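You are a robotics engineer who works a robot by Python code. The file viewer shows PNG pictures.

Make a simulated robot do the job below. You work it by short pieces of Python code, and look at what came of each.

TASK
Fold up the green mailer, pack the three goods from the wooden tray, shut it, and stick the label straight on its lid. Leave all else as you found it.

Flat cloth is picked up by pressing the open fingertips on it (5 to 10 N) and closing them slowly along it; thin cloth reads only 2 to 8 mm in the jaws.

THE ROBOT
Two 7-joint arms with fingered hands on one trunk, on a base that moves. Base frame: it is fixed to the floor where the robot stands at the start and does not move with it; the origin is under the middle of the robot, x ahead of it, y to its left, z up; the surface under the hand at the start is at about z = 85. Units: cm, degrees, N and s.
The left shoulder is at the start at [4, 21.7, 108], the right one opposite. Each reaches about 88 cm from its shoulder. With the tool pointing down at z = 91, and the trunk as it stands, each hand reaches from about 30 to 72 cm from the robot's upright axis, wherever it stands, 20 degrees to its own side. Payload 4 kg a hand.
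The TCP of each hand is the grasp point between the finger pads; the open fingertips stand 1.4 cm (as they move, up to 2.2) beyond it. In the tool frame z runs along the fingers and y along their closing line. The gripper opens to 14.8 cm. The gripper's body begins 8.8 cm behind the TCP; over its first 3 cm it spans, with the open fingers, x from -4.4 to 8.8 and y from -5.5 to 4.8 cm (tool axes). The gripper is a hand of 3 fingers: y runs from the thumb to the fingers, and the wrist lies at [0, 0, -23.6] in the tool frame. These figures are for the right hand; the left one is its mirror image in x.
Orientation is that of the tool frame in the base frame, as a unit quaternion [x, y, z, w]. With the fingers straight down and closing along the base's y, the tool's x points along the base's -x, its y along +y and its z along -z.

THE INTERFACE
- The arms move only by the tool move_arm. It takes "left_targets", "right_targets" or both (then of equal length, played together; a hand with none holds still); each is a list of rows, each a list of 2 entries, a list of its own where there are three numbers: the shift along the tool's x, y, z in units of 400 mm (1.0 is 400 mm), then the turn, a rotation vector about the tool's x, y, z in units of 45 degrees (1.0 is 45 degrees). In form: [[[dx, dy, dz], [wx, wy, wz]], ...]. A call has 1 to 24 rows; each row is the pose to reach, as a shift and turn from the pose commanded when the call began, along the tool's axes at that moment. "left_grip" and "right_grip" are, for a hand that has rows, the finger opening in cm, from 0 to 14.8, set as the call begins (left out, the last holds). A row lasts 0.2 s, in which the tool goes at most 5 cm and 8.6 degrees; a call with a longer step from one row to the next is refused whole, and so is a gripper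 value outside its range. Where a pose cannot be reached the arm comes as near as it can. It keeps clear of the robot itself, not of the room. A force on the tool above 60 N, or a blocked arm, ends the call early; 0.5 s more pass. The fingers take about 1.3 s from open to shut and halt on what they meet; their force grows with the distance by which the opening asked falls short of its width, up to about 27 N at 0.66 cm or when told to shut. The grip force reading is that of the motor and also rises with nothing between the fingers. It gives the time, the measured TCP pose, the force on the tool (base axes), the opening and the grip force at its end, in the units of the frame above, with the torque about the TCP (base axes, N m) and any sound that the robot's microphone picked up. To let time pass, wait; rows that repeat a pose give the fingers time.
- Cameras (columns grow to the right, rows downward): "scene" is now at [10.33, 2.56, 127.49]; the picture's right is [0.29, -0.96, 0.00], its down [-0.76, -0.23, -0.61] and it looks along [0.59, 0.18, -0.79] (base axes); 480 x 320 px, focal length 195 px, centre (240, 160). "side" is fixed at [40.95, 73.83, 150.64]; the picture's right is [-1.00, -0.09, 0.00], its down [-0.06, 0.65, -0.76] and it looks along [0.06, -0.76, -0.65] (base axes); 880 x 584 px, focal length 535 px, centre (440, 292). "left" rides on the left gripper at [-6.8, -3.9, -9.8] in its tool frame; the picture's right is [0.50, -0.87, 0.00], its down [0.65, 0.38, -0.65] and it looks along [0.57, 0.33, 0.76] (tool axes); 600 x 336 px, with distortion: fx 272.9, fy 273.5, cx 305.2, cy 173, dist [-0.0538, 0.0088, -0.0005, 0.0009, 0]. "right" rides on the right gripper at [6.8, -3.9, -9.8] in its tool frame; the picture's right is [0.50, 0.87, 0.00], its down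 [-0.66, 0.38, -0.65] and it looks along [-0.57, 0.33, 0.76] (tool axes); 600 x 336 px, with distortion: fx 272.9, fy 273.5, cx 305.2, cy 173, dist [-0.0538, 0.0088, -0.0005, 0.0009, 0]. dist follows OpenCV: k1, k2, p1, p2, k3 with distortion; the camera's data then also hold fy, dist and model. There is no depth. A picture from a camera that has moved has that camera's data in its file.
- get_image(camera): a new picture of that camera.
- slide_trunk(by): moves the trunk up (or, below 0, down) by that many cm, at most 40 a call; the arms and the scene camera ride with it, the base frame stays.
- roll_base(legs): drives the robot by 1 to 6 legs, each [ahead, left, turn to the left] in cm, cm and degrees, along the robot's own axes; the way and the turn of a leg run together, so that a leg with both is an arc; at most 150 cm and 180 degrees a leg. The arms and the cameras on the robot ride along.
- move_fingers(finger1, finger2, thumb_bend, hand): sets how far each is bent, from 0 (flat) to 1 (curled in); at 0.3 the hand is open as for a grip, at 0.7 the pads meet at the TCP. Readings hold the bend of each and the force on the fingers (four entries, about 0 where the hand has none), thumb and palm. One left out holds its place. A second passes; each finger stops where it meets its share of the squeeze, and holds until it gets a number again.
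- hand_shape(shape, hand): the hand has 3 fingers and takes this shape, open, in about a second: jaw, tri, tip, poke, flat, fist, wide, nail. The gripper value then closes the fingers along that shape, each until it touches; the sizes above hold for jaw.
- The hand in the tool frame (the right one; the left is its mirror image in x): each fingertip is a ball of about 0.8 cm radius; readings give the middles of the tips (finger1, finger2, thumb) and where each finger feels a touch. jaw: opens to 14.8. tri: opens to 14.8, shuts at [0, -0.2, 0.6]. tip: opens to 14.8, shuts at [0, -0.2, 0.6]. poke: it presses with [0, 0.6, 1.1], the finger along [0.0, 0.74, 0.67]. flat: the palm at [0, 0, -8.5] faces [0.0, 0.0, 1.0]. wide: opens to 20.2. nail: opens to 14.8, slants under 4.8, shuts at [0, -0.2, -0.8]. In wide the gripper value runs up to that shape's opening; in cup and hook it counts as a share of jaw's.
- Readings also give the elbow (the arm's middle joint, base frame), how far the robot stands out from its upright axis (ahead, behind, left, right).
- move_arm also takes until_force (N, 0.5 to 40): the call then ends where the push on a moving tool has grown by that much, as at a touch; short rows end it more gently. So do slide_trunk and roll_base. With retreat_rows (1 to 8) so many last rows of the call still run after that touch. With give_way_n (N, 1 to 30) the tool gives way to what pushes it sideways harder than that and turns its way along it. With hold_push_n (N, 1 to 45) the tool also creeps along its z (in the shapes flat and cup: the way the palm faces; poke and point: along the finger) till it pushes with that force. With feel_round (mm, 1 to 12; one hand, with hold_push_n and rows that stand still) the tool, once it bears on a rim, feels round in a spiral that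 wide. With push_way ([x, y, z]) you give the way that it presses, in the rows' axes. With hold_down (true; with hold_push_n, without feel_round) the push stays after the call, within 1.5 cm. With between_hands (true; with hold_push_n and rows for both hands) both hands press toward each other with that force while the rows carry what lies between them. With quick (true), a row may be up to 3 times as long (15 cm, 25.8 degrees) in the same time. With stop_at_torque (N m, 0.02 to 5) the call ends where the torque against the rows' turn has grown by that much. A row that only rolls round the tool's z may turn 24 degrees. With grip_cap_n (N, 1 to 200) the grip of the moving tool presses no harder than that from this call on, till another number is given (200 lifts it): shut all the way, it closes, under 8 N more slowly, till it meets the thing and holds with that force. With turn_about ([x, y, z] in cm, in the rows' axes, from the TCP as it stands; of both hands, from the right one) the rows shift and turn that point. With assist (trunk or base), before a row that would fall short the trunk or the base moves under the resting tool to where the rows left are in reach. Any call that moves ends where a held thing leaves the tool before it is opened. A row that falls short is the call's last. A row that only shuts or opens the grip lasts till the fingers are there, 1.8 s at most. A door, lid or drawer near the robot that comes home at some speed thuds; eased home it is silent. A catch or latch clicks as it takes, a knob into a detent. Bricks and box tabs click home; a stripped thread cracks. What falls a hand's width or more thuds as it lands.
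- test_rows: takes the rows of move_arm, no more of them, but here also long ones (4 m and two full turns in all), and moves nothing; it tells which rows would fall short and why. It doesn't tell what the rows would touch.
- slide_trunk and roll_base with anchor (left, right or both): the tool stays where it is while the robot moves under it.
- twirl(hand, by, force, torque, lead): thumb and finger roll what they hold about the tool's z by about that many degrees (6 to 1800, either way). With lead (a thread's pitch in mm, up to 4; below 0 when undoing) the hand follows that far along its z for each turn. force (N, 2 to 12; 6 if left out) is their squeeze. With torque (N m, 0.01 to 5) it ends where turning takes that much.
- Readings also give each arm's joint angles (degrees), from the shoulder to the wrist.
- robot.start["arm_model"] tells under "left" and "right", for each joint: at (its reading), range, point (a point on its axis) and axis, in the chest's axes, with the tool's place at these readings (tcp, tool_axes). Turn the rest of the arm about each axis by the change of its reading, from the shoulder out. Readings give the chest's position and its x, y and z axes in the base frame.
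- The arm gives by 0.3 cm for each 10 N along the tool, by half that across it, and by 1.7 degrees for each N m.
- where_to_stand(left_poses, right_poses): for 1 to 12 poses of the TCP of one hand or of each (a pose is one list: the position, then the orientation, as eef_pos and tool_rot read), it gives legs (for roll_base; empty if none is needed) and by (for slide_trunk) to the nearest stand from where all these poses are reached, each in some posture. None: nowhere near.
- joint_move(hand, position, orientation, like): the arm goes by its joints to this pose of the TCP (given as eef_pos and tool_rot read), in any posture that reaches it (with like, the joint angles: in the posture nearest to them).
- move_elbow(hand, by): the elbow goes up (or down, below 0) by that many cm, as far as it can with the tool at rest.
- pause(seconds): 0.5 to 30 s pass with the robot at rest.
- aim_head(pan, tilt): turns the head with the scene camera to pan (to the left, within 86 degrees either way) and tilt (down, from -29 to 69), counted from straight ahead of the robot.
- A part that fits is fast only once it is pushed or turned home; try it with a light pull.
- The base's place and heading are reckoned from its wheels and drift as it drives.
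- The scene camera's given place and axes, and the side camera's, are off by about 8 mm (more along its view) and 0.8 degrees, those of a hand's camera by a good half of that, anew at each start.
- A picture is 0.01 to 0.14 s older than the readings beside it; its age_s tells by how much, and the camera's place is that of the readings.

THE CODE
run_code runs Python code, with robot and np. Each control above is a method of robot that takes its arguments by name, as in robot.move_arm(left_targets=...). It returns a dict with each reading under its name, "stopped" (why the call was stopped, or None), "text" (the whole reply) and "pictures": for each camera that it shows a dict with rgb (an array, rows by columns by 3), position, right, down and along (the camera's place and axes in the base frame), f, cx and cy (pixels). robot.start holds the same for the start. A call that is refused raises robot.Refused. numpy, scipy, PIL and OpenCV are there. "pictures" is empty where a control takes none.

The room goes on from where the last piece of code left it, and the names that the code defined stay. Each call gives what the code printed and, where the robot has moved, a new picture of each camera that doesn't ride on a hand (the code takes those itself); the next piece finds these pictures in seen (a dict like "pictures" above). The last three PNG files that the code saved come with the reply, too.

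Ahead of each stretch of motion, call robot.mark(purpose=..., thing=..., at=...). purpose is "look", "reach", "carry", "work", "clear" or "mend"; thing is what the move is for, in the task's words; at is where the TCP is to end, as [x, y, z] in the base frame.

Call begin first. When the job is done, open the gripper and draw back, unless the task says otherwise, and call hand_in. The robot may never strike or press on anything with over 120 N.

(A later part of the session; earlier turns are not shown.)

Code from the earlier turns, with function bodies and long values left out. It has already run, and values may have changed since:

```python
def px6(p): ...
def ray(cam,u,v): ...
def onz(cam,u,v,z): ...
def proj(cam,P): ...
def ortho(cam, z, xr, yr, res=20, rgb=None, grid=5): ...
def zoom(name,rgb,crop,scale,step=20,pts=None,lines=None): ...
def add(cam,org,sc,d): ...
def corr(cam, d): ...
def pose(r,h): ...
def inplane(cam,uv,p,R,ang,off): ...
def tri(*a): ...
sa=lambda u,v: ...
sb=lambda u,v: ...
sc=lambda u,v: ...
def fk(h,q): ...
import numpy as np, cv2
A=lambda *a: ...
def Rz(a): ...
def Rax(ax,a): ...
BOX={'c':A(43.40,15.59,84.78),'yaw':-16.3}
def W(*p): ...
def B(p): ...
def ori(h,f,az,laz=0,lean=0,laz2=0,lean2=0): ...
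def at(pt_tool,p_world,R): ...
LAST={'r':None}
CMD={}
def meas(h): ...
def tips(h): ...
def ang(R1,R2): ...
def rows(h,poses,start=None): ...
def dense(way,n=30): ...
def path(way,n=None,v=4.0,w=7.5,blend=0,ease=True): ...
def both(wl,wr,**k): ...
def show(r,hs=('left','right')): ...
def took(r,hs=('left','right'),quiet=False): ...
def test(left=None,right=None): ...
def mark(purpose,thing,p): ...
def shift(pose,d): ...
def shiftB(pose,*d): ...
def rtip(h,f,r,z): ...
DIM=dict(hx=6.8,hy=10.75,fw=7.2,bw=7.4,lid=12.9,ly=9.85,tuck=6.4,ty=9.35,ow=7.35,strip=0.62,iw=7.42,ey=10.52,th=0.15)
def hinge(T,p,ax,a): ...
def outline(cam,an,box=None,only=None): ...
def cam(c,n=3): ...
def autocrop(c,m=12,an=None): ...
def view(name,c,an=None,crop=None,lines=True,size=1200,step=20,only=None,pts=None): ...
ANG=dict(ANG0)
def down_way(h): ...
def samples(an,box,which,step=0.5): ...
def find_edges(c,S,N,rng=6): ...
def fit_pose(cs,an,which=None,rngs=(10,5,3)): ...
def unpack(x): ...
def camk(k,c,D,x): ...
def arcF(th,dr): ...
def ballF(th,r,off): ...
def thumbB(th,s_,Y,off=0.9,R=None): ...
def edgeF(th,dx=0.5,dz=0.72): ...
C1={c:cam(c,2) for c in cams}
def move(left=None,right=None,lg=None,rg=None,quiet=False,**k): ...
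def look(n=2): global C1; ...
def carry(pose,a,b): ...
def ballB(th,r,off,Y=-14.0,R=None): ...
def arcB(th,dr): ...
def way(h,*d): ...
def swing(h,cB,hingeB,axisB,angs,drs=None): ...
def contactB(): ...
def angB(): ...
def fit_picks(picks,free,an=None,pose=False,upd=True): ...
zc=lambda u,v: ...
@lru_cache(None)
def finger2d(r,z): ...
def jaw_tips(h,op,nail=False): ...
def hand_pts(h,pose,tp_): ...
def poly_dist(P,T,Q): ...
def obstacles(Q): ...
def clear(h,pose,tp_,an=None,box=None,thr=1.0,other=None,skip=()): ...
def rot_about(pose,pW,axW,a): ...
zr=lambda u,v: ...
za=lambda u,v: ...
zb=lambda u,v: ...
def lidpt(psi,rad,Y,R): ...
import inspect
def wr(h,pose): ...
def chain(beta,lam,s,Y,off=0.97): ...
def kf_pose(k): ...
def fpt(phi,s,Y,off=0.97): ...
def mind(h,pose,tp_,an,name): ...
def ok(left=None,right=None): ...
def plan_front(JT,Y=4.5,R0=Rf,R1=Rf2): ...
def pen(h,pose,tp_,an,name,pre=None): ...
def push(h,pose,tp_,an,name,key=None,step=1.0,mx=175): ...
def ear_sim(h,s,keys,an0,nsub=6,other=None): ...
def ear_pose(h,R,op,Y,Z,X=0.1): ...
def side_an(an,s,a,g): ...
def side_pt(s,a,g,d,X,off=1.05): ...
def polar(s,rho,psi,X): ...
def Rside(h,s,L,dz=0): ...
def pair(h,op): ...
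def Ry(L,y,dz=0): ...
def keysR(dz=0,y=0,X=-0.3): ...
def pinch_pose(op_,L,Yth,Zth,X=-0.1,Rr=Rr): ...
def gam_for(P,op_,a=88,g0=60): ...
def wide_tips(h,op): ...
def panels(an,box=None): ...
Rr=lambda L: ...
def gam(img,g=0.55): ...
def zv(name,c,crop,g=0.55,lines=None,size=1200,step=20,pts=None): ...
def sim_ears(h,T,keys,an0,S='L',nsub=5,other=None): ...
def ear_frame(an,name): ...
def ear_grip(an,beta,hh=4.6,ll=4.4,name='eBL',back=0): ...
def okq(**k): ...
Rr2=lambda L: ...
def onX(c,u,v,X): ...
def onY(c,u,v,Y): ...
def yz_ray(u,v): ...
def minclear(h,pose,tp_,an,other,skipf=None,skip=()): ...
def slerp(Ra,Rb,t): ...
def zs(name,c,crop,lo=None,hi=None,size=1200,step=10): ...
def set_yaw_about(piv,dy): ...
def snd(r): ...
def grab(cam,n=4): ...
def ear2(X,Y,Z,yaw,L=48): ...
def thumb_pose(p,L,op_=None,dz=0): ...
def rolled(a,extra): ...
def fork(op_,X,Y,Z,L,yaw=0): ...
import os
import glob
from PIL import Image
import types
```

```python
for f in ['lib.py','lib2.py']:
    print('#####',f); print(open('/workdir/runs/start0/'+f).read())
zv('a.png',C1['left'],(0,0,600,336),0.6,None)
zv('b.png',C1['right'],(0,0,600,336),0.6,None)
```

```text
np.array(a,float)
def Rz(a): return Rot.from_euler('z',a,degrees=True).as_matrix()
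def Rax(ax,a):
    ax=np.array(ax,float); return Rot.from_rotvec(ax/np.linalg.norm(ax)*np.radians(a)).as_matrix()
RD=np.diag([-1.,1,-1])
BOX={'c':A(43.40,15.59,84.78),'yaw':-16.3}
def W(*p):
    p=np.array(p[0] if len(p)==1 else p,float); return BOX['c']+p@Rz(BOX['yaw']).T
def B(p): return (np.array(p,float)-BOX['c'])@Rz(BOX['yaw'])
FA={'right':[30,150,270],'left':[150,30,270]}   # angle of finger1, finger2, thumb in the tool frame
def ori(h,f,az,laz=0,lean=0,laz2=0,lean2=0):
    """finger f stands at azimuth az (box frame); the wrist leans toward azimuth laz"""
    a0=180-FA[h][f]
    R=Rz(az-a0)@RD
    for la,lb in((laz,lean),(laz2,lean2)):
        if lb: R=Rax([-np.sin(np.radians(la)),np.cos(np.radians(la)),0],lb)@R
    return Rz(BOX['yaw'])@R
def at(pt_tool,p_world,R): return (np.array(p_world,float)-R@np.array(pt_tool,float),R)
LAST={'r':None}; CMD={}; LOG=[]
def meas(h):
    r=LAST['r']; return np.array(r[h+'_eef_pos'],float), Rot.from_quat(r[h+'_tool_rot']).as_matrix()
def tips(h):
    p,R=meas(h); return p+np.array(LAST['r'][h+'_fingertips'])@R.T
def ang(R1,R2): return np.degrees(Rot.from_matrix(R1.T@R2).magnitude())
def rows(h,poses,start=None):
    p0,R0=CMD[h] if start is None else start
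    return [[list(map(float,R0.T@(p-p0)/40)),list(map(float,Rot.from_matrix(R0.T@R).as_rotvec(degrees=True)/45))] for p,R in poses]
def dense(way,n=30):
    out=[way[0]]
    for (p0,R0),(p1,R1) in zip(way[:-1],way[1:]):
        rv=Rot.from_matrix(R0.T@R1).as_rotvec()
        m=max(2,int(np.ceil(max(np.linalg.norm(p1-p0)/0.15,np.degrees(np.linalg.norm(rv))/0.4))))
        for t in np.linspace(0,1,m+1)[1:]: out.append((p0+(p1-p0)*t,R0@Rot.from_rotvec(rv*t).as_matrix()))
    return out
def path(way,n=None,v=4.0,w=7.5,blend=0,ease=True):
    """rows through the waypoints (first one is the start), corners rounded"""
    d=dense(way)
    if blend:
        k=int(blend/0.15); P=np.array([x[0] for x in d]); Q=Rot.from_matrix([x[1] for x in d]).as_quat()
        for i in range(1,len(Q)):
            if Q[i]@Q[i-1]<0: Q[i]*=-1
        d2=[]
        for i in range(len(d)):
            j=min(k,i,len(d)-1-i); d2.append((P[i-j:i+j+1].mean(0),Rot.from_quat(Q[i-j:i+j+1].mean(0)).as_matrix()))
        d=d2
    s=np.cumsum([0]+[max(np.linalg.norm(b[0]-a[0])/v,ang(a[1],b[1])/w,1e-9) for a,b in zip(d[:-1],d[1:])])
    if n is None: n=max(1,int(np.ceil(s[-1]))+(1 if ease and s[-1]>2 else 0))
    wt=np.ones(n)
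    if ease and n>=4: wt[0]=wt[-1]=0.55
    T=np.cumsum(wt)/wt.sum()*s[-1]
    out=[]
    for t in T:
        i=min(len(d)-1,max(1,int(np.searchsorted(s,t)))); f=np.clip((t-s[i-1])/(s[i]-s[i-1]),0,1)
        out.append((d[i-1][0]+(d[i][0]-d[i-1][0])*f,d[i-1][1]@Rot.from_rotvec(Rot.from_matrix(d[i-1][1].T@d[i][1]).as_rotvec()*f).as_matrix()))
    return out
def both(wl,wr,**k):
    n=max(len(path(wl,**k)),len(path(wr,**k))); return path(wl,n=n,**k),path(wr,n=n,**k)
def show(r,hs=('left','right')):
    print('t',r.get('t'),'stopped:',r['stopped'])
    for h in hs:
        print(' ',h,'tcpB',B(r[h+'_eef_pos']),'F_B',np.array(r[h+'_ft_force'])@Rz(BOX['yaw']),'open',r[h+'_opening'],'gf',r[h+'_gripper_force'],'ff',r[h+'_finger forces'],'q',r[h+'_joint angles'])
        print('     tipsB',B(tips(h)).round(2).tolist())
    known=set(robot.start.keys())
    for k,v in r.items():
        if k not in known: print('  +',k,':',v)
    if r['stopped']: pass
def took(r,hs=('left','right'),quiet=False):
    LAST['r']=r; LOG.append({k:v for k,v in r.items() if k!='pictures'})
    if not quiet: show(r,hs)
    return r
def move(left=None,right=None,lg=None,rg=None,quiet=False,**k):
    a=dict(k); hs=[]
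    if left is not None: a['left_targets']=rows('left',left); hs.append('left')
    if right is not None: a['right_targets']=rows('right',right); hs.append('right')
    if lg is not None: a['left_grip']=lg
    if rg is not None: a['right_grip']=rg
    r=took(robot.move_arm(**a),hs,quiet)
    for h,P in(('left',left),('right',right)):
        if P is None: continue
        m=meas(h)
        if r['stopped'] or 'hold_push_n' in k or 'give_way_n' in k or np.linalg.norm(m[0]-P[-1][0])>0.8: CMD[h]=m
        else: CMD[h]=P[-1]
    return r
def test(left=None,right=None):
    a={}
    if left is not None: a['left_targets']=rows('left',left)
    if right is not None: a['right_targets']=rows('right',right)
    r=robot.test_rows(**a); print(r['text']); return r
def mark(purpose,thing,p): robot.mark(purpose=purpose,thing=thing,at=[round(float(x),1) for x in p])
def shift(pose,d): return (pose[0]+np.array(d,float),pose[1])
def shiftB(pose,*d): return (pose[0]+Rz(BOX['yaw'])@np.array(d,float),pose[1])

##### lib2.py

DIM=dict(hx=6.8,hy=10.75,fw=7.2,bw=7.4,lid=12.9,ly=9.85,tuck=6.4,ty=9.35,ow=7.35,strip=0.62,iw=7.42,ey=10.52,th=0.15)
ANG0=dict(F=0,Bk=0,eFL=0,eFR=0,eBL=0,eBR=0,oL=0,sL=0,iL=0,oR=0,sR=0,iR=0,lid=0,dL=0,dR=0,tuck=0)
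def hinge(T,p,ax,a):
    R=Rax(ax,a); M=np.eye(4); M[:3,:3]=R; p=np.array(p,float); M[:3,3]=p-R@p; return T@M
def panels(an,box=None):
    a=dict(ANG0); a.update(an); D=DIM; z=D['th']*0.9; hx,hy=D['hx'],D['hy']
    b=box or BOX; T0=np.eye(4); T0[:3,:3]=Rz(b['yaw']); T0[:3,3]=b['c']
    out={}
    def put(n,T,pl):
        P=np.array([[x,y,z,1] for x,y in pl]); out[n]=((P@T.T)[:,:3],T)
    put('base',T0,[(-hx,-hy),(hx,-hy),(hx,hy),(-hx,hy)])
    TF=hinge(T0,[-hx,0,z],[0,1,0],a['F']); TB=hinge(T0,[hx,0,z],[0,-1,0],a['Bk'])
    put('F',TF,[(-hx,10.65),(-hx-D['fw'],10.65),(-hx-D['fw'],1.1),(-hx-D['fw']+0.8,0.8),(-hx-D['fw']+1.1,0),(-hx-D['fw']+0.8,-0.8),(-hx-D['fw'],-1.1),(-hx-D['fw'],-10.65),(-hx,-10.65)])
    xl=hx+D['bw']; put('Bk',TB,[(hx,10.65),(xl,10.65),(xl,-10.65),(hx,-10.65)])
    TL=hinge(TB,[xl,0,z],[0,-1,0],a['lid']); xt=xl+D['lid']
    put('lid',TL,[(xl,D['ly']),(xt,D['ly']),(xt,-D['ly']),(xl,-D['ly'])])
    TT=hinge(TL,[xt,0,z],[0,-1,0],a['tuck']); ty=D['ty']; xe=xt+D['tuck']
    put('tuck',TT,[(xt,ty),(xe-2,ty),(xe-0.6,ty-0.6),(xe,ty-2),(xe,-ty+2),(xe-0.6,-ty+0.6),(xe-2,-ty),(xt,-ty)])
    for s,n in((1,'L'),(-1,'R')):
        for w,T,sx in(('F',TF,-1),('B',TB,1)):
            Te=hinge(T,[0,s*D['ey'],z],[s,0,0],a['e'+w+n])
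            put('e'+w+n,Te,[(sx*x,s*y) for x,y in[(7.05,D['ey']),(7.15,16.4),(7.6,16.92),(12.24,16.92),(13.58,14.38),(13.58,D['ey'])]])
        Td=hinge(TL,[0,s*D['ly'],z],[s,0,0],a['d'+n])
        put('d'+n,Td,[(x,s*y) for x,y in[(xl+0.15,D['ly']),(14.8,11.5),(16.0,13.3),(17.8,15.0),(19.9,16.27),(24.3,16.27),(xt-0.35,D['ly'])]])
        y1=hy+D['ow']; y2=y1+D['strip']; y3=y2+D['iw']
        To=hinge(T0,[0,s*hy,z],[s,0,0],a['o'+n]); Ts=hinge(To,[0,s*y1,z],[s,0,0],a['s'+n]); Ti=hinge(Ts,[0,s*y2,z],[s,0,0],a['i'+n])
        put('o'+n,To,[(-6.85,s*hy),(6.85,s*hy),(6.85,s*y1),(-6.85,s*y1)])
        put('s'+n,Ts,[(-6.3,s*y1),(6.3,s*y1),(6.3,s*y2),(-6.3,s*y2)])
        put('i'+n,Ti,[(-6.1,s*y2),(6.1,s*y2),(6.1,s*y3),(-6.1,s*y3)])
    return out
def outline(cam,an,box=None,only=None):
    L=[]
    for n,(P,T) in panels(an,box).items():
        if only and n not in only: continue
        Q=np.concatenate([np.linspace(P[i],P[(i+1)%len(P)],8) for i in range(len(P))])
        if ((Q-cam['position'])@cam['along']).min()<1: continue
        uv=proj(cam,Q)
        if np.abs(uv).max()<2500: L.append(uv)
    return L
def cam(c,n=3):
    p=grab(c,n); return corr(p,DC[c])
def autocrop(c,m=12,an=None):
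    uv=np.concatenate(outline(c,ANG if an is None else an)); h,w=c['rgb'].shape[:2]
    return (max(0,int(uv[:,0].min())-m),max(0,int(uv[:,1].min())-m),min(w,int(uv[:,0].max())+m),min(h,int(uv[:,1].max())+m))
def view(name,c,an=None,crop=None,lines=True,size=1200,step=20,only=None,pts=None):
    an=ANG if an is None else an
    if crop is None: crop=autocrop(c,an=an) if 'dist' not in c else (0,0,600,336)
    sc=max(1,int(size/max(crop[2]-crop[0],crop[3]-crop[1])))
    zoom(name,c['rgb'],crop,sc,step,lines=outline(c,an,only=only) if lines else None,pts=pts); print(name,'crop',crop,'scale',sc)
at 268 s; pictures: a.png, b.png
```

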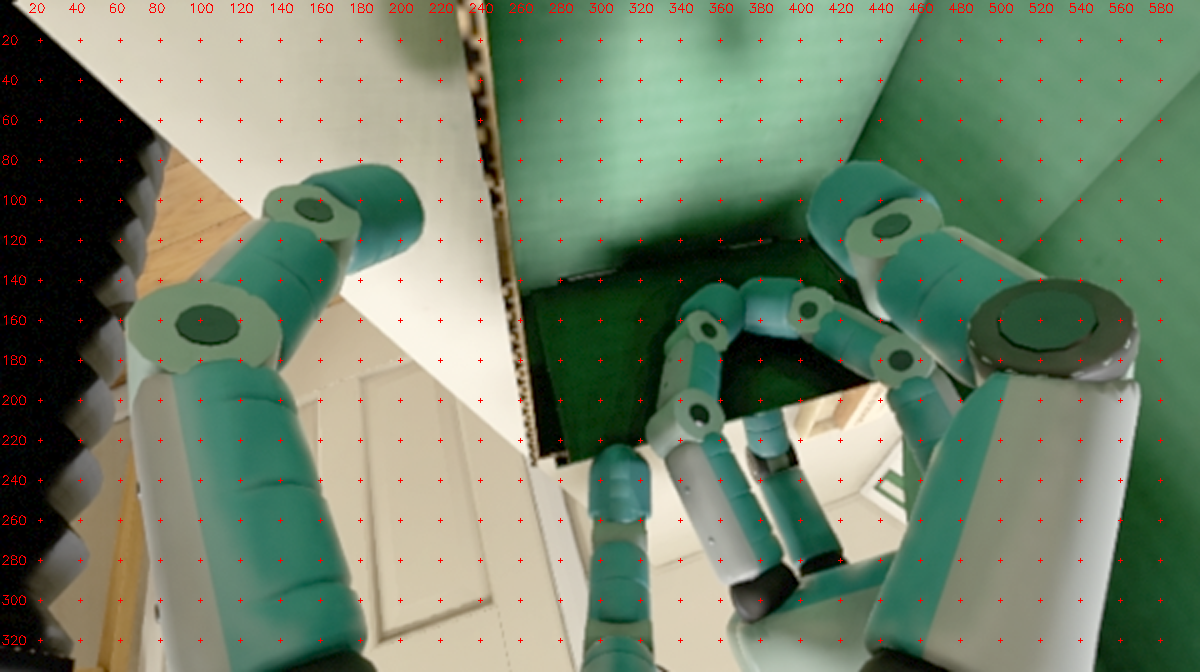

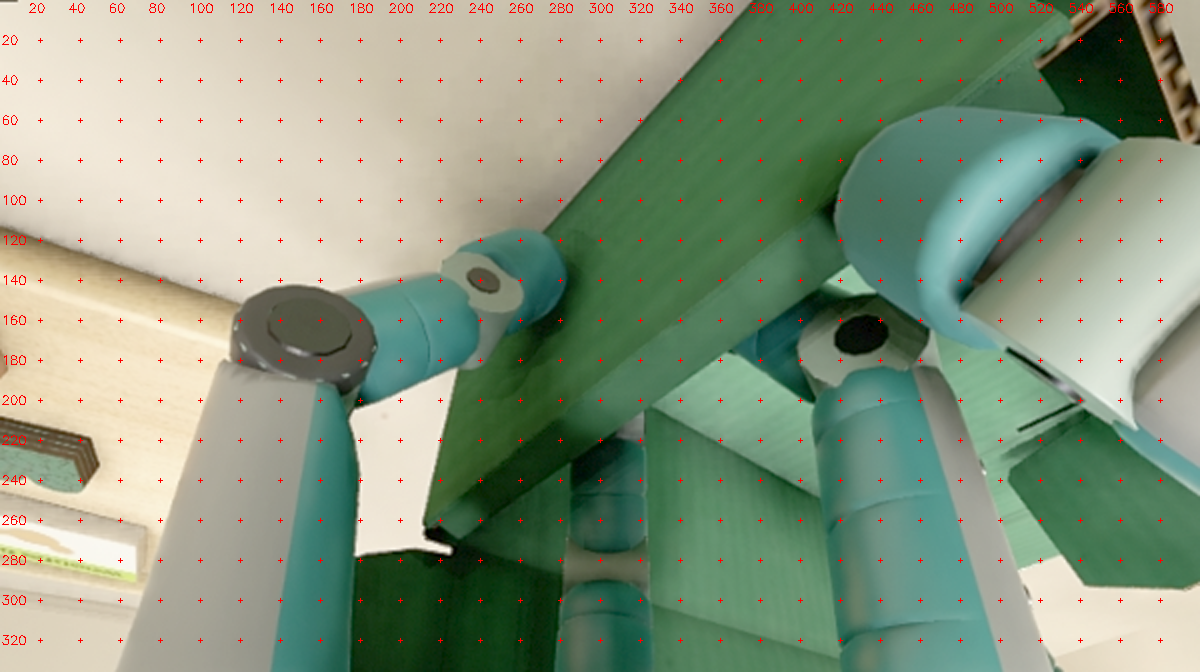

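```python
look(5)
zs('a.png',C1['left'],(250,95,420,160),0,120)
zv('b.png',C1['side'],(380,160,560,420),0.6,outline(C1['side'],ANG))
show(LAST['r'])
print(LAST['r']['text'])
print(DIM)
for op_,X,Y,Z,L in [(19.4,0.1,-10.3,5.2,72)]:
    P=fork(op_,X,Y,Z,L); print(B(P[0]),B(P[0]+np.array(wide_tips('right',op_))@P[1].T)); print(P[1])
```

```text
t 268.4 stopped: None
  left tcpB [-5.12 -4.31  7.04] F_B [-0.23 -1.28 19.6 ] open 10.16 gf 0.1 ff [0.0, 20.5, 0.0, 0.1, 0.0, 0.1] q [92.1, 20.4, -77.3, 115.9, -129.2, 99.8, 84.7]
     tipsB [[-9.67, -2.17, 4.21], [-4.9, -10.23, 8.27], [-0.19, -1.34, 7.14]]
  right tcpB [ 1.57 -9.47  4.37] F_B [-0.09 -1.45  4.3 ] open 1.5 gf 6.2 ff [0.1, 6.3, 0.1, 0.1, 6.0, 0.0] q [93.8, 28.6, -82.3, 100.0, -126.7, 116.8, 124.3]
     tipsB [[0.41, -9.03, 4.05], [1.71, -9.11, 4.09], [2.02, -11.24, 3.71]]
  + left_mean force : [-0.17, -0.62, 19.31]
  + left_touch : [None, [5.21, 3.13, 1.04], None]
  + right_mean force : [-0.79, -0.62, 4.34]
  + right_touch : [None, [0.07, -0.08, 0.26], [-0.14, -1.23, 0.66]]
  + left joints allow a turn about the tool's z of : [270.0, -110.0]
  + right joints allow a turn about the tool's z of : [70.0, -300.0]
t: 268.4
left_eef_pos: [35.31, 5.51, 92.04]
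left_tool_rot: [0.798, -0.565, 0.198, 0.071]
left_ft_force: [-0.5, -1.2, 19.6]
left_mean force: [-0.17, -0.62, 19.31]
left_moment: [-1.17, 0.23, 0.0]
left_opening: 10.16
left_gripper_force: 0.1
left_shape: wide
left_bend: [0.43, 0.42, 0.43]
left_finger forces: [0.0, 20.5, 0.0, 0.1, 0.0, 0.1]
left_fingertips: [[-4.93, 2.93, 0.61], [5.27, 2.9, 0.59], [-0.02, -5.73, 0.58]]
left_touch: [-, [5.21, 3.13, 1.04], -]
left_joint angles: [92.1, 20.4, -77.3, 115.9, -129.2, 99.8, 84.7]
left_elbow: [29.54, 41.2, 107.81]
right_eef_pos: [40.73, -0.97, 89.37]
right_tool_rot: [0.017, 0.999, 0.023, 0.03]
right_ft_force: [-0.4, -1.4, 4.3]
right_mean force: [-0.79, -0.62, 4.34]
right_moment: [-0.04, -0.01, -0.05]
right_opening: 1.5
right_gripper_force: 6.2
right_shape: wide
right_bend: [0.69, 0.73, 0.64]
right_finger forces: [0.1, 6.3, 0.1, 0.1, 6.0, 0.0]
right_fingertips: [[1.08, 0.63, 0.29], [-0.19, 0.31, 0.31], [-0.08, -1.85, 0.58]]
right_touch: [-, [0.07, -0.08, 0.26], [-0.14, -1.23, 0.66]]
right_joint angles: [93.8, 28.6, -82.3, 100.0, -126.7, 116.8, 124.3]
right_elbow: [27.76, -27.45, 108.61]
left joints allow a turn about the tool's z of: [270.0, -110.0]
right joints allow a turn about the tool's z of: [70.0, -300.0]
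trunk travel left (down, up): [-23.0, 27.5]
robot x, y, heading: [-9.8, 9.31, -0.1]
stands out: [55.0, 27.6, 37.9, 43.1]
chest position: [-9.4, 9.16, 105.81]
chest axes: [[1.0, -0.0023, -0.0025], [0.0023, 1.0, 0.0001], [0.0025, -0.0001, 1.0]]
head pan, tilt: [16.7, 52.0]
{'hx': 6.75, 'hy': 10.75, 'fw': 6.9, 'bw': 7.3, 'lid': 13.0, 'ly': 9.85, 'tuck': 6.55, 'ty': 9.35, 'ow': 7.35, 'strip': 0.62, 'iw': 7.42, 'ey': 10.52, 'th': 0.25}
[ 0.1  -7.85  9.93] [[ -8.99 -10.3    5.2 ]
 [  0.1   -5.43  20.18]
 [  9.19 -10.3    5.2 ]]
[[-0.55 -0.81  0.21]
 [-0.15  0.34  0.93]
 [-0.82  0.48 -0.31]]
at 268 s; pictures: a.png, b.png
```

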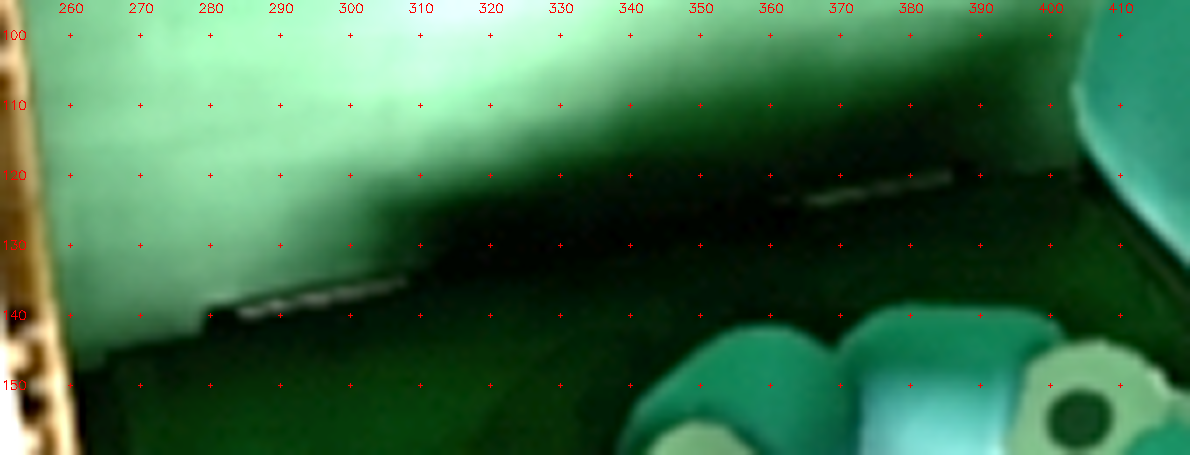

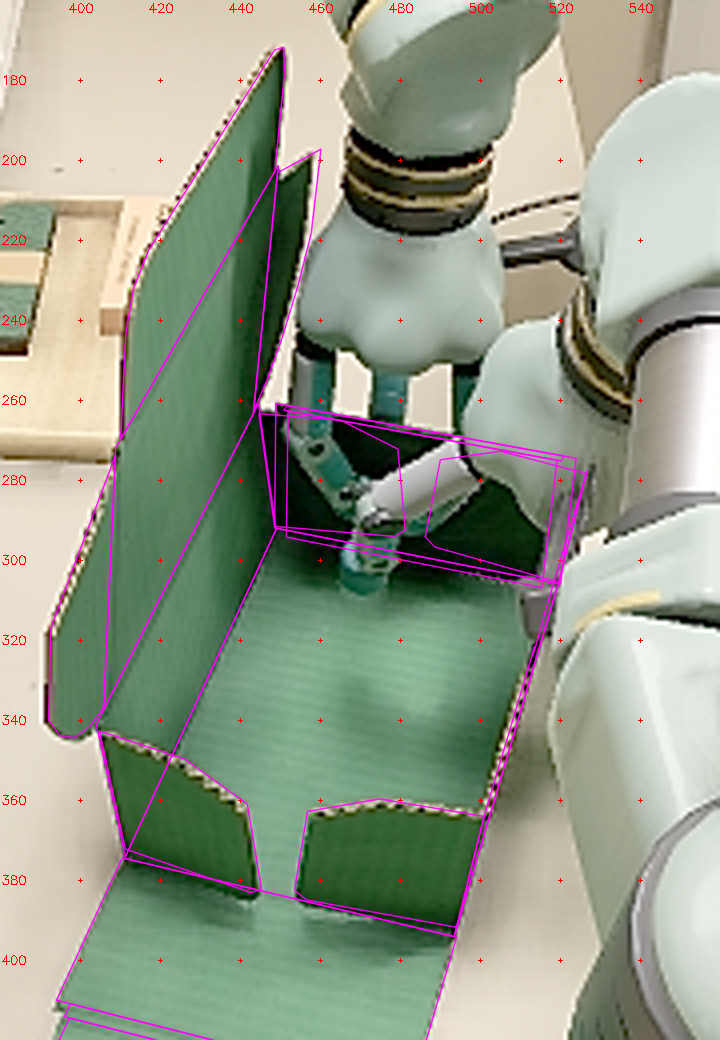

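```python
othL=hand_pts('left',meas('left'),LAST['r']['left_fingertips'])
m=meas('right')
P0=CMD['right']
Pa=shiftB((m[0],P0[1]),0.0,-0.45,0.0)
Pb=shiftB(Pa,0,0,5.6)
PF=fork(19.4,0.1,-10.3,5.2,72)
PF0=shiftB(PF,0,-7.5,0.3)
def chk(h,P,ops,an,other=None,thr=0.8,skip=()):
    for i,(p,o) in enumerate(zip(P,ops)):
        print(i,B(p[0]).round(1),round(o,1),'wr',round(wr(h,p),1),clear(h,p,wide_tips(h,o),an,thr=thr,other=other,skip=skip))
Pc=(W(0.8,-16,11.5),slerp(P0[1],PF[1],0.25))
Pd=(W(-0.6,-21.5,11.5),slerp(P0[1],PF[1],0.6))
w1=path([P0,Pa],n=2)+path([Pa,Pb,Pc,Pd],blend=1.5,v=3.5,w=7.5)
chk('right',w1,[3.4]*len(w1),ANG,othL)
Pe=(shiftB(PF0,0,-4,0.5)[0],slerp(P0[1],PF[1],0.95))
w2=path([Pd,Pe,PF0,PF],blend=2,v=2.5,w=6)
chk('right',w2,[min(19.4,3.4+2.3*(i+1)) for i in range(len(w2))],ANG,othL)
ok(right=w1)
```

```text
0 [ 1.6 -9.8  4.3] 3.4 wr 46.8 wrist/tuck 0.2 f0_tip/iR 0.2 f0_dist/iR 0.3 f2_tip/oR 0.5 f0_tip/eFR 0.6 f0_mid/hand 0.6 f0_mid/iR 0.7 f0_dist/eFR 0.7 f2_tip/eBR 0.8
1 [ 1.6 -9.9  4.4] 3.4 wr 46.7 f0_tip/iR 0.1 f0_dist/iR 0.2 wrist/tuck 0.3 f0_tip/eFR 0.5 f0_mid/hand 0.5 f0_mid/iR 0.6 f0_dist/eFR 0.6 f2_tip/oR 0.6 f0_mid/sR 0.7 f0_tip/oR 0.7
2 [ 1.6 -9.9  6.3] 3.4 wr 47.0 f0_tip/iR 0.1 f0_dist/iR 0.2 f0_tip/eFR 0.5 f0_mid/sR 0.6 f0_mid/iR 0.6 f0_dist/eFR 0.6 f2_tip/oR 0.6 f0_tip/oR 0.7 f0_dist/sR 0.7
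3 [  1.5 -10.2   9.6] 3.4 wr 47.3 f0_tip/iR 0.5 f0_tip/sR 0.5 f1_mid/lid 0.7 palm/dR 0.8
4 [  1.3 -12.4  10.6] 3.4 wr 44.8 
5 [  1.  -14.6  11.1] 3.4 wr 42.6 
6 [  0.7 -16.5  11.5] 3.4 wr 40.9 
7 [  0.3 -17.9  11.5] 3.4 wr 39.6 
8 [ -0.  -19.3  11.5] 3.4 wr 38.8 
9 [ -0.4 -20.7  11.5] 3.4 wr 38.5 
10 [ -0.6 -21.5  11.5] 3.4 wr 38.6 
0 [ -0.5 -21.3  11.4] 5.7 wr 38.8 
1 [ -0.4 -20.9  11.3] 8.0 wr 39.3 
2 [ -0.3 -20.5  11.1] 10.3 wr 39.9 
3 [ -0.1 -20.1  11. ] 12.6 wr 40.7 
4 [  0.  -19.6  10.8] 14.9 wr 41.5 
5 [  0.1 -18.1  10.6] 17.2 wr 42.2 
6 [  0.1 -15.8  10.3] 19.4 wr 42.2 
7 [  0.1 -13.6  10.2] 19.4 wr 42.1 
8 [  0.1 -11.3  10.1] 19.4 wr 41.8 
9 [ 0.1 -9.1 10. ] 19.4 wr 41.8 
10 [ 0.1 -7.9  9.9] 19.4 wr 41.8 f0_dist/F 0.5 f2_dist/Bk 0.5 f0_dist/eFR 0.5 f2_dist/eBR 0.5 f0_tip/F 0.8 f0_dist/oR 0.8
at 268 s; pictures: scene, side
```

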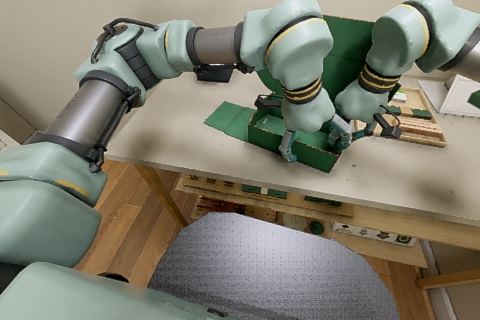

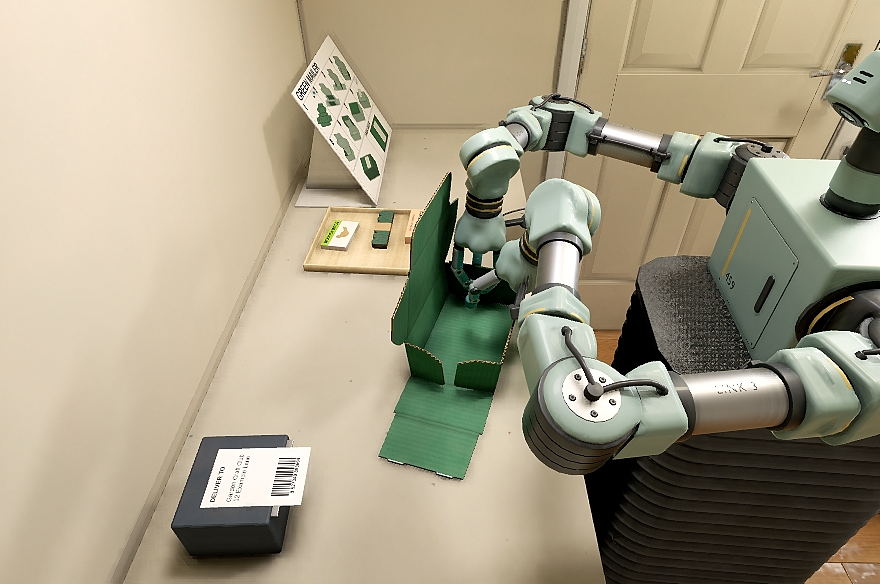

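```python
Pa=shiftB((m[0],P0[1]),0.0,-0.1,0.0)
Pb=shiftB(Pa,-0.1,0,5.8)
w1=[Pa,Pa]+path([Pa,Pb,Pc,Pd],blend=1.3,v=3.5,w=7.5)
print(ok(right=w1))
mark('reach','green mailer back wall',PF[0])
r=move(right=w1,rg=3.5); snd(r)
look(3)
zs('a.png',C1['left'],(250,95,420,160),0,120)
zv('b.png',C1['left'],(0,0,600,336),0.6,None)
zv('c.png',C1['right'],(0,0,600,336),0.6,outline(C1['right'],ANG))
```

```text
OK
t 272.2 stopped: None
  right tcpB [ -0.47 -21.34  11.47] F_B [-0.13 -0.34  0.8 ] open 3.42 gf 0.0 ff [0.0, 0.0, 0.1, 0.0, 0.1, 0.1] q [71.3, 67.4, -51.5, 119.4, -96.7, 79.8, 92.3]
     tipsB [[-2.85, -20.95, 10.44], [0.46, -19.31, 12.88], [1.41, -22.44, 9.78]]
  + left_touch : [None, [4.79, 3.22, 1.29], None]
  + right joints allow a turn about the tool's z of : [80.0, -260.0]
   right err [ 0.13  0.16 -0.03] 0.2 elbow [10.44, -45.54, 102.33]
['t: 272.2']
at 272 s; pictures: scene, side, a.png, b.png, c.png
```

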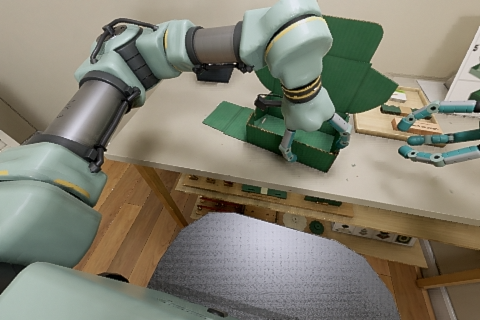

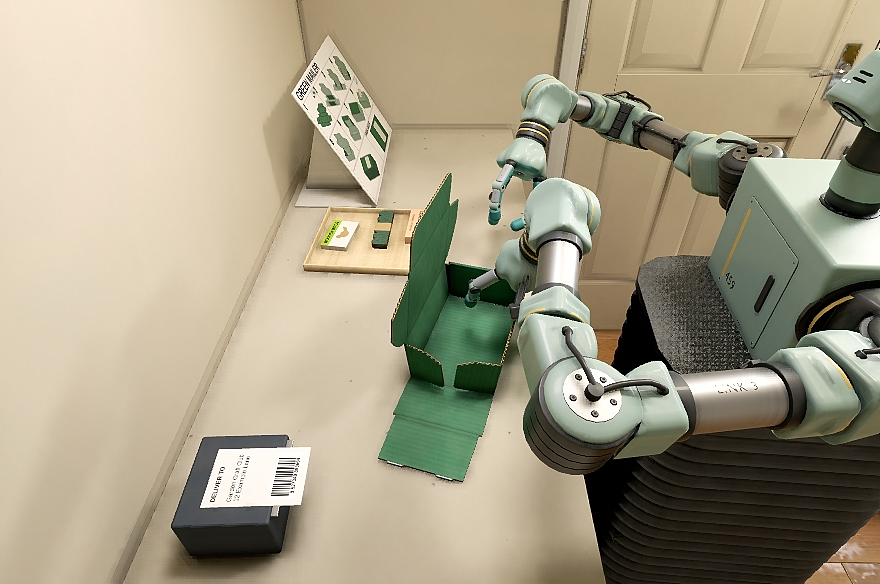

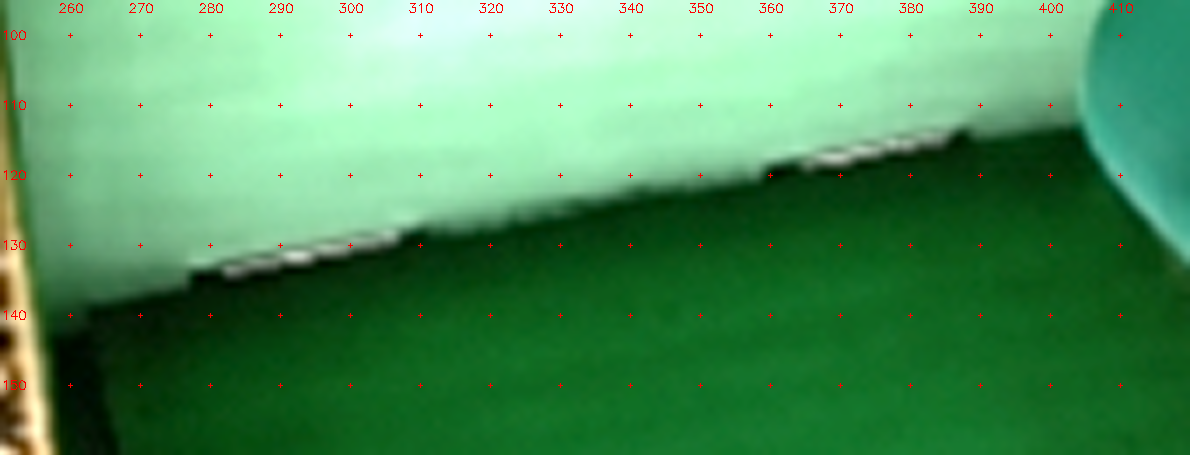

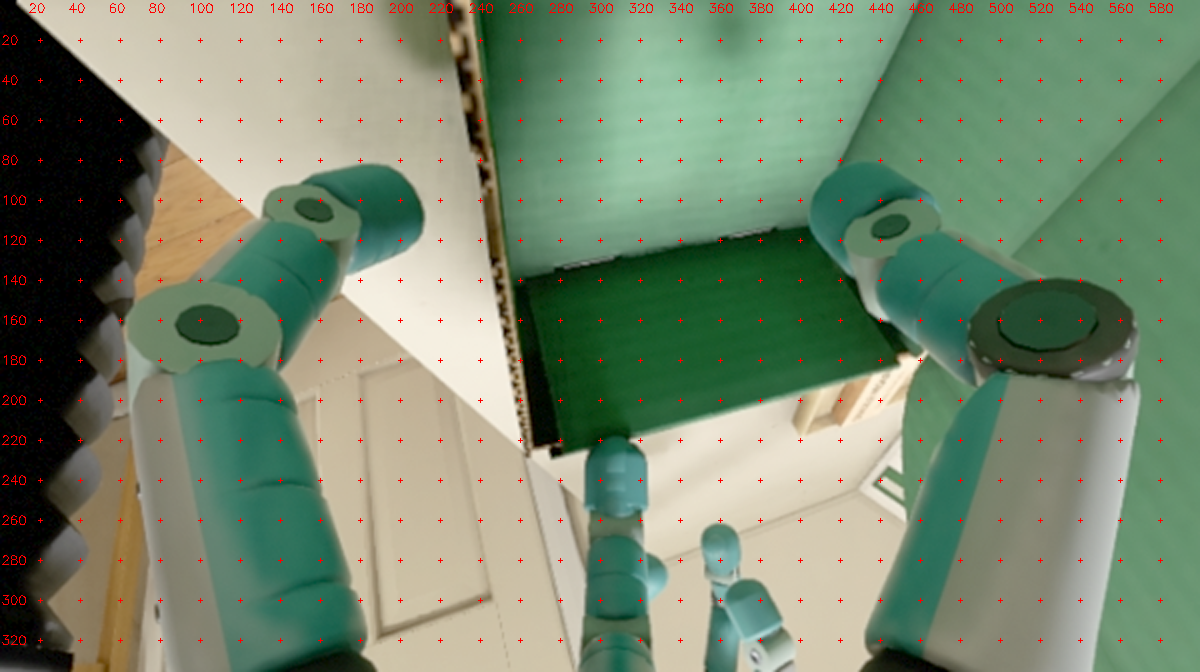

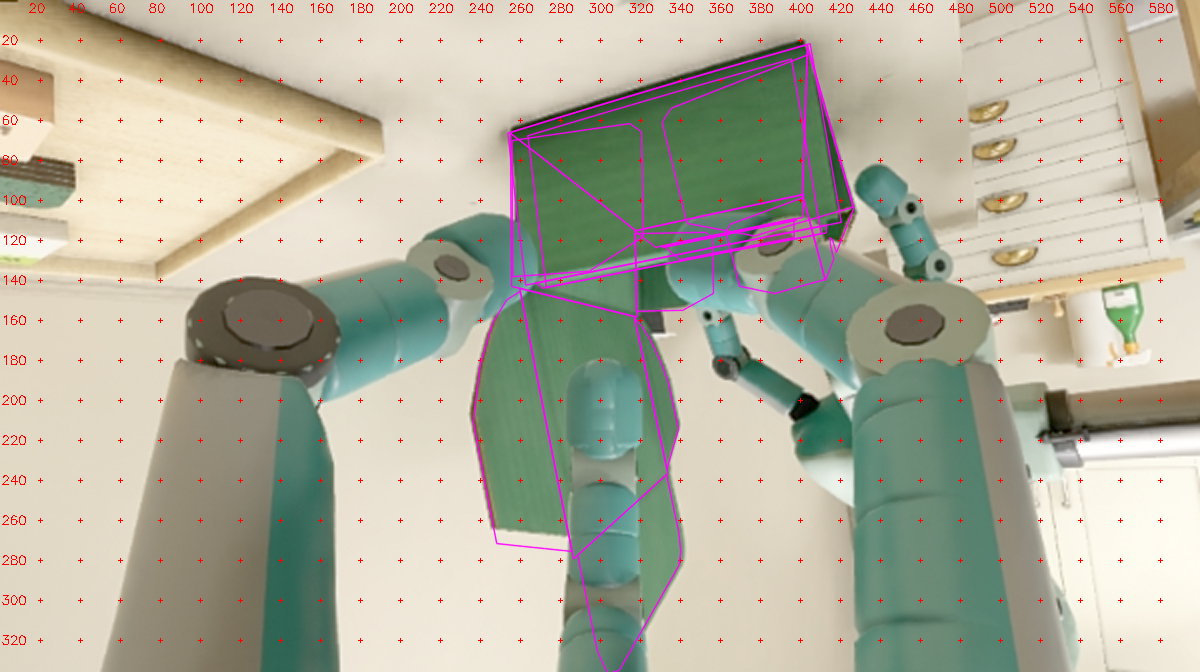

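```python
show(LAST['r'])
look(5)
b=fit_pose([C1['side'],C1['scene']],ANG,which={'oL':[1,3],'iL':[1,2,3]},rngs=(8,5,3))
zv('a.png',C1['right'],(240,10,440,170),0.6,None,step=10)
zv('b.png',C1['left'],(240,100,470,250),0.5,None,step=10)
zv('c.png',C1['side'],(370,160,550,490),0.6,outline(C1['side'],ANG,b))
```

```text
t 272.2 stopped: None
  left tcpB [-5.04 -4.4   7.19] F_B [-0.55 -0.74 22.6 ] open 9.91 gf 0.0 ff [0.0, 22.2, 0.0, 0.0, 0.0, 0.0] q [92.0, 20.5, -77.0, 115.8, -129.0, 99.6, 84.6]
     tipsB [[-9.58, -2.26, 4.35], [-4.99, -10.0, 8.28], [-0.11, -1.43, 7.28]]
  right tcpB [ -0.47 -21.34  11.47] F_B [-0.13 -0.34  0.8 ] open 3.42 gf 0.0 ff [0.0, 0.0, 0.1, 0.0, 0.1, 0.1] q [71.3, 67.4, -51.5, 119.4, -96.7, 79.8, 92.3]
     tipsB [[-2.85, -20.95, 10.44], [0.46, -19.31, 12.88], [1.41, -22.44, 9.78]]
  + left_touch : [None, [4.79, 3.22, 1.29], None]
  + right joints allow a turn about the tool's z of : [80.0, -260.0]
fit [ 41.24   8.92 -12.57] n [65, 69] rms 0.66
at 272 s; pictures: a.png, b.png, c.png
```

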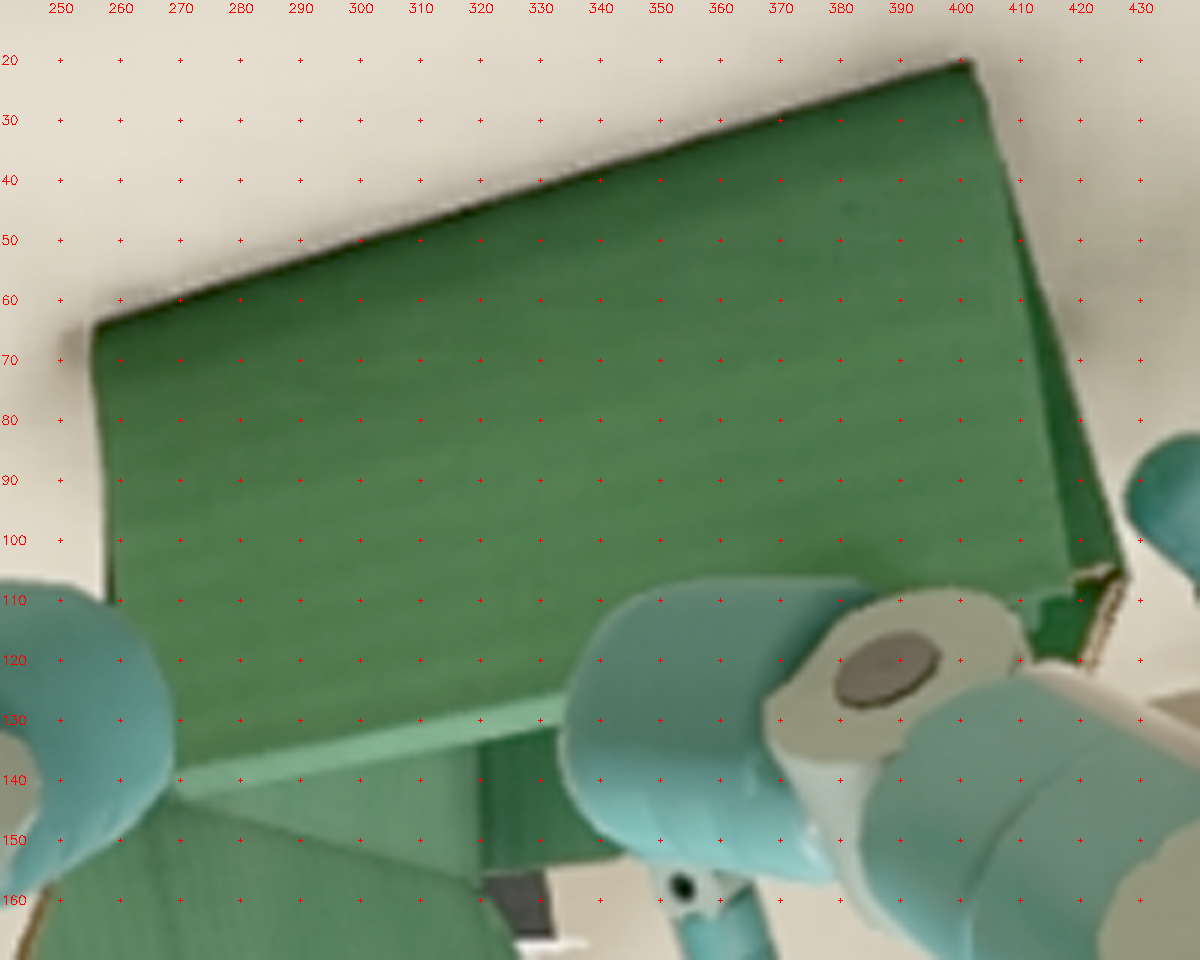

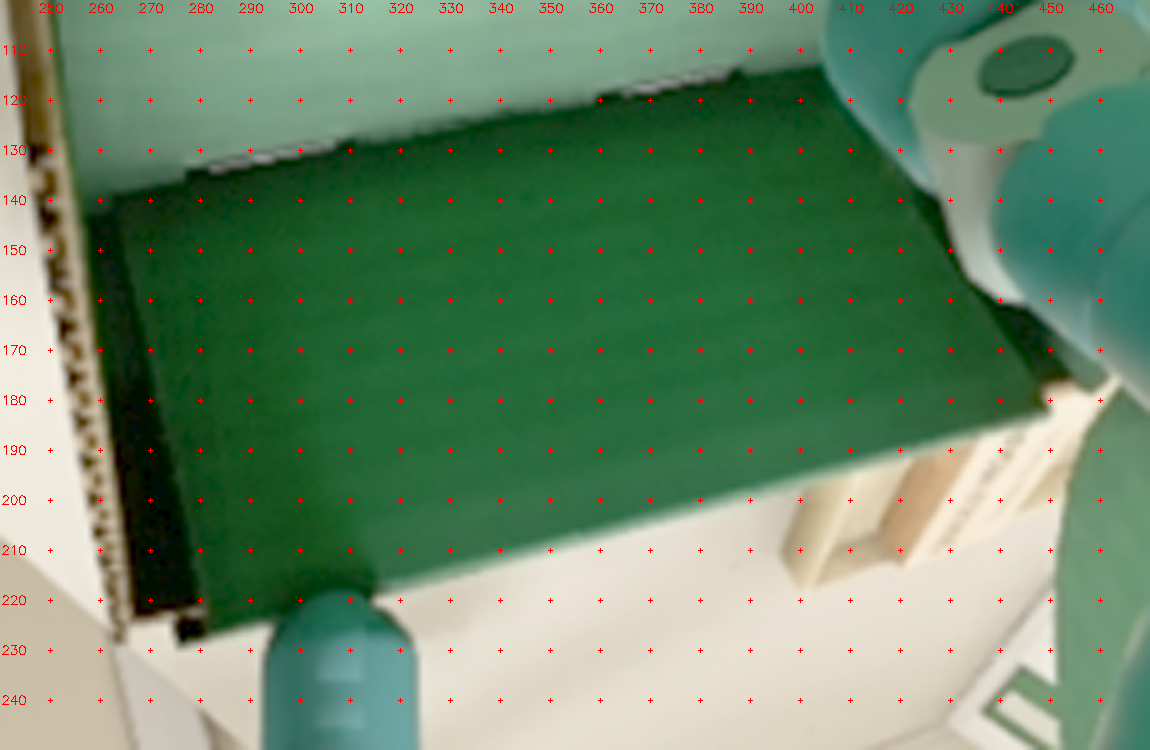

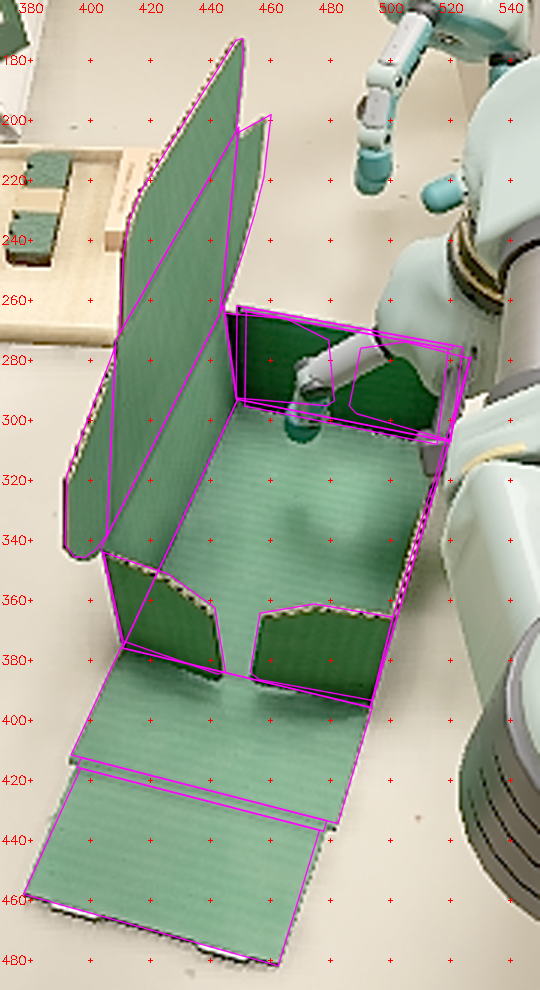

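```python
BOX.update(b)
def face(an,n,i,off,box=None):
    P,T=panels(an,box)[n]; return P[i]-T[:3,2]*off
cl,cr=C1['left'],C1['right']
for nm,c,pts in [('right',cr,[('oR',0),('oR',1),('oR',2),('oR',3),('sR',0),('sR',3),('sR',2),('F',6),('F',7)]),('left',cl,[('iR',0),('iR',1),('iR',2),('iR',3),('sR',0),('oR',3),('F',7)])]:
    for n,i in pts:
        print(nm,n,i,B(face(ANG,n,i,0.25)).round(2),proj(c,face(ANG,n,i,0.25))[0].round(1),proj(c,face(ANG,n,i,0))[0].round(1))
print(B(cl['position']),B(cr['position']))
zs('a.png',C1['left'],(255,195,335,245),0,160,step=5)
zs('b.png',C1['left'],(260,115,330,150),0,230,step=5)
zs('c.png',C1['left'],(400,150,470,200),0,200,step=5)
```

```text
right oR 0 [ -6.85 -11.     0.22] [406.   21.7] [405.9  23.4]
right oR 1 [  6.85 -11.     0.22] [254.7  66.3] [256.   67.3]
right oR 2 [  6.85 -11.     7.57] [263.7 142.2] [264.9 142.6]
right oR 3 [ -6.85 -11.     7.57] [421.5 110.9] [421.3 111.6]
right sR 0 [ -6.3  -10.82   7.82] [414.4 115.8] [413.9 113.1]
right sR 3 [ -6.3  -10.22   7.99] [414.3 119.5] [413.8 116.8]
right sR 2 [  6.3  -10.22   7.99] [273.2 146.5] [273.2 144.1]
right F 6 [-7.65 -1.1   7.07] [420.7 125.8] [418.4 126.4]
right F 7 [ -7.65 -10.65   7.07] [430.8 103.6] [427.5 104.5]
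left iR 0 [-6.1  -9.9   7.75] [285.4 225.2] [285.4 226.7]
left iR 1 [ 6.1  -9.9   7.75] [447.6 182.5] [445.9 184.3]
left iR 2 [ 6.1  -9.9   0.33] [399.9 111.3] [398.9 113.4]
left iR 3 [-6.1  -9.9   0.33] [260.  136.2] [260.2 138.4]
left sR 0 [ -6.3  -10.82   7.82] [282.5 232.4] [281.5 228.6]
left oR 3 [ -6.85 -11.     7.57] [273.3 232.2] [273.3 230.8]
left F 7 [ -7.65 -10.65   7.07] [259.3 226.1] [263.2 225.5]
[-8.07  6.03 14.02] [ -4.27 -33.61  12.45]
at 272 s; pictures: a.png, b.png, c.png
```

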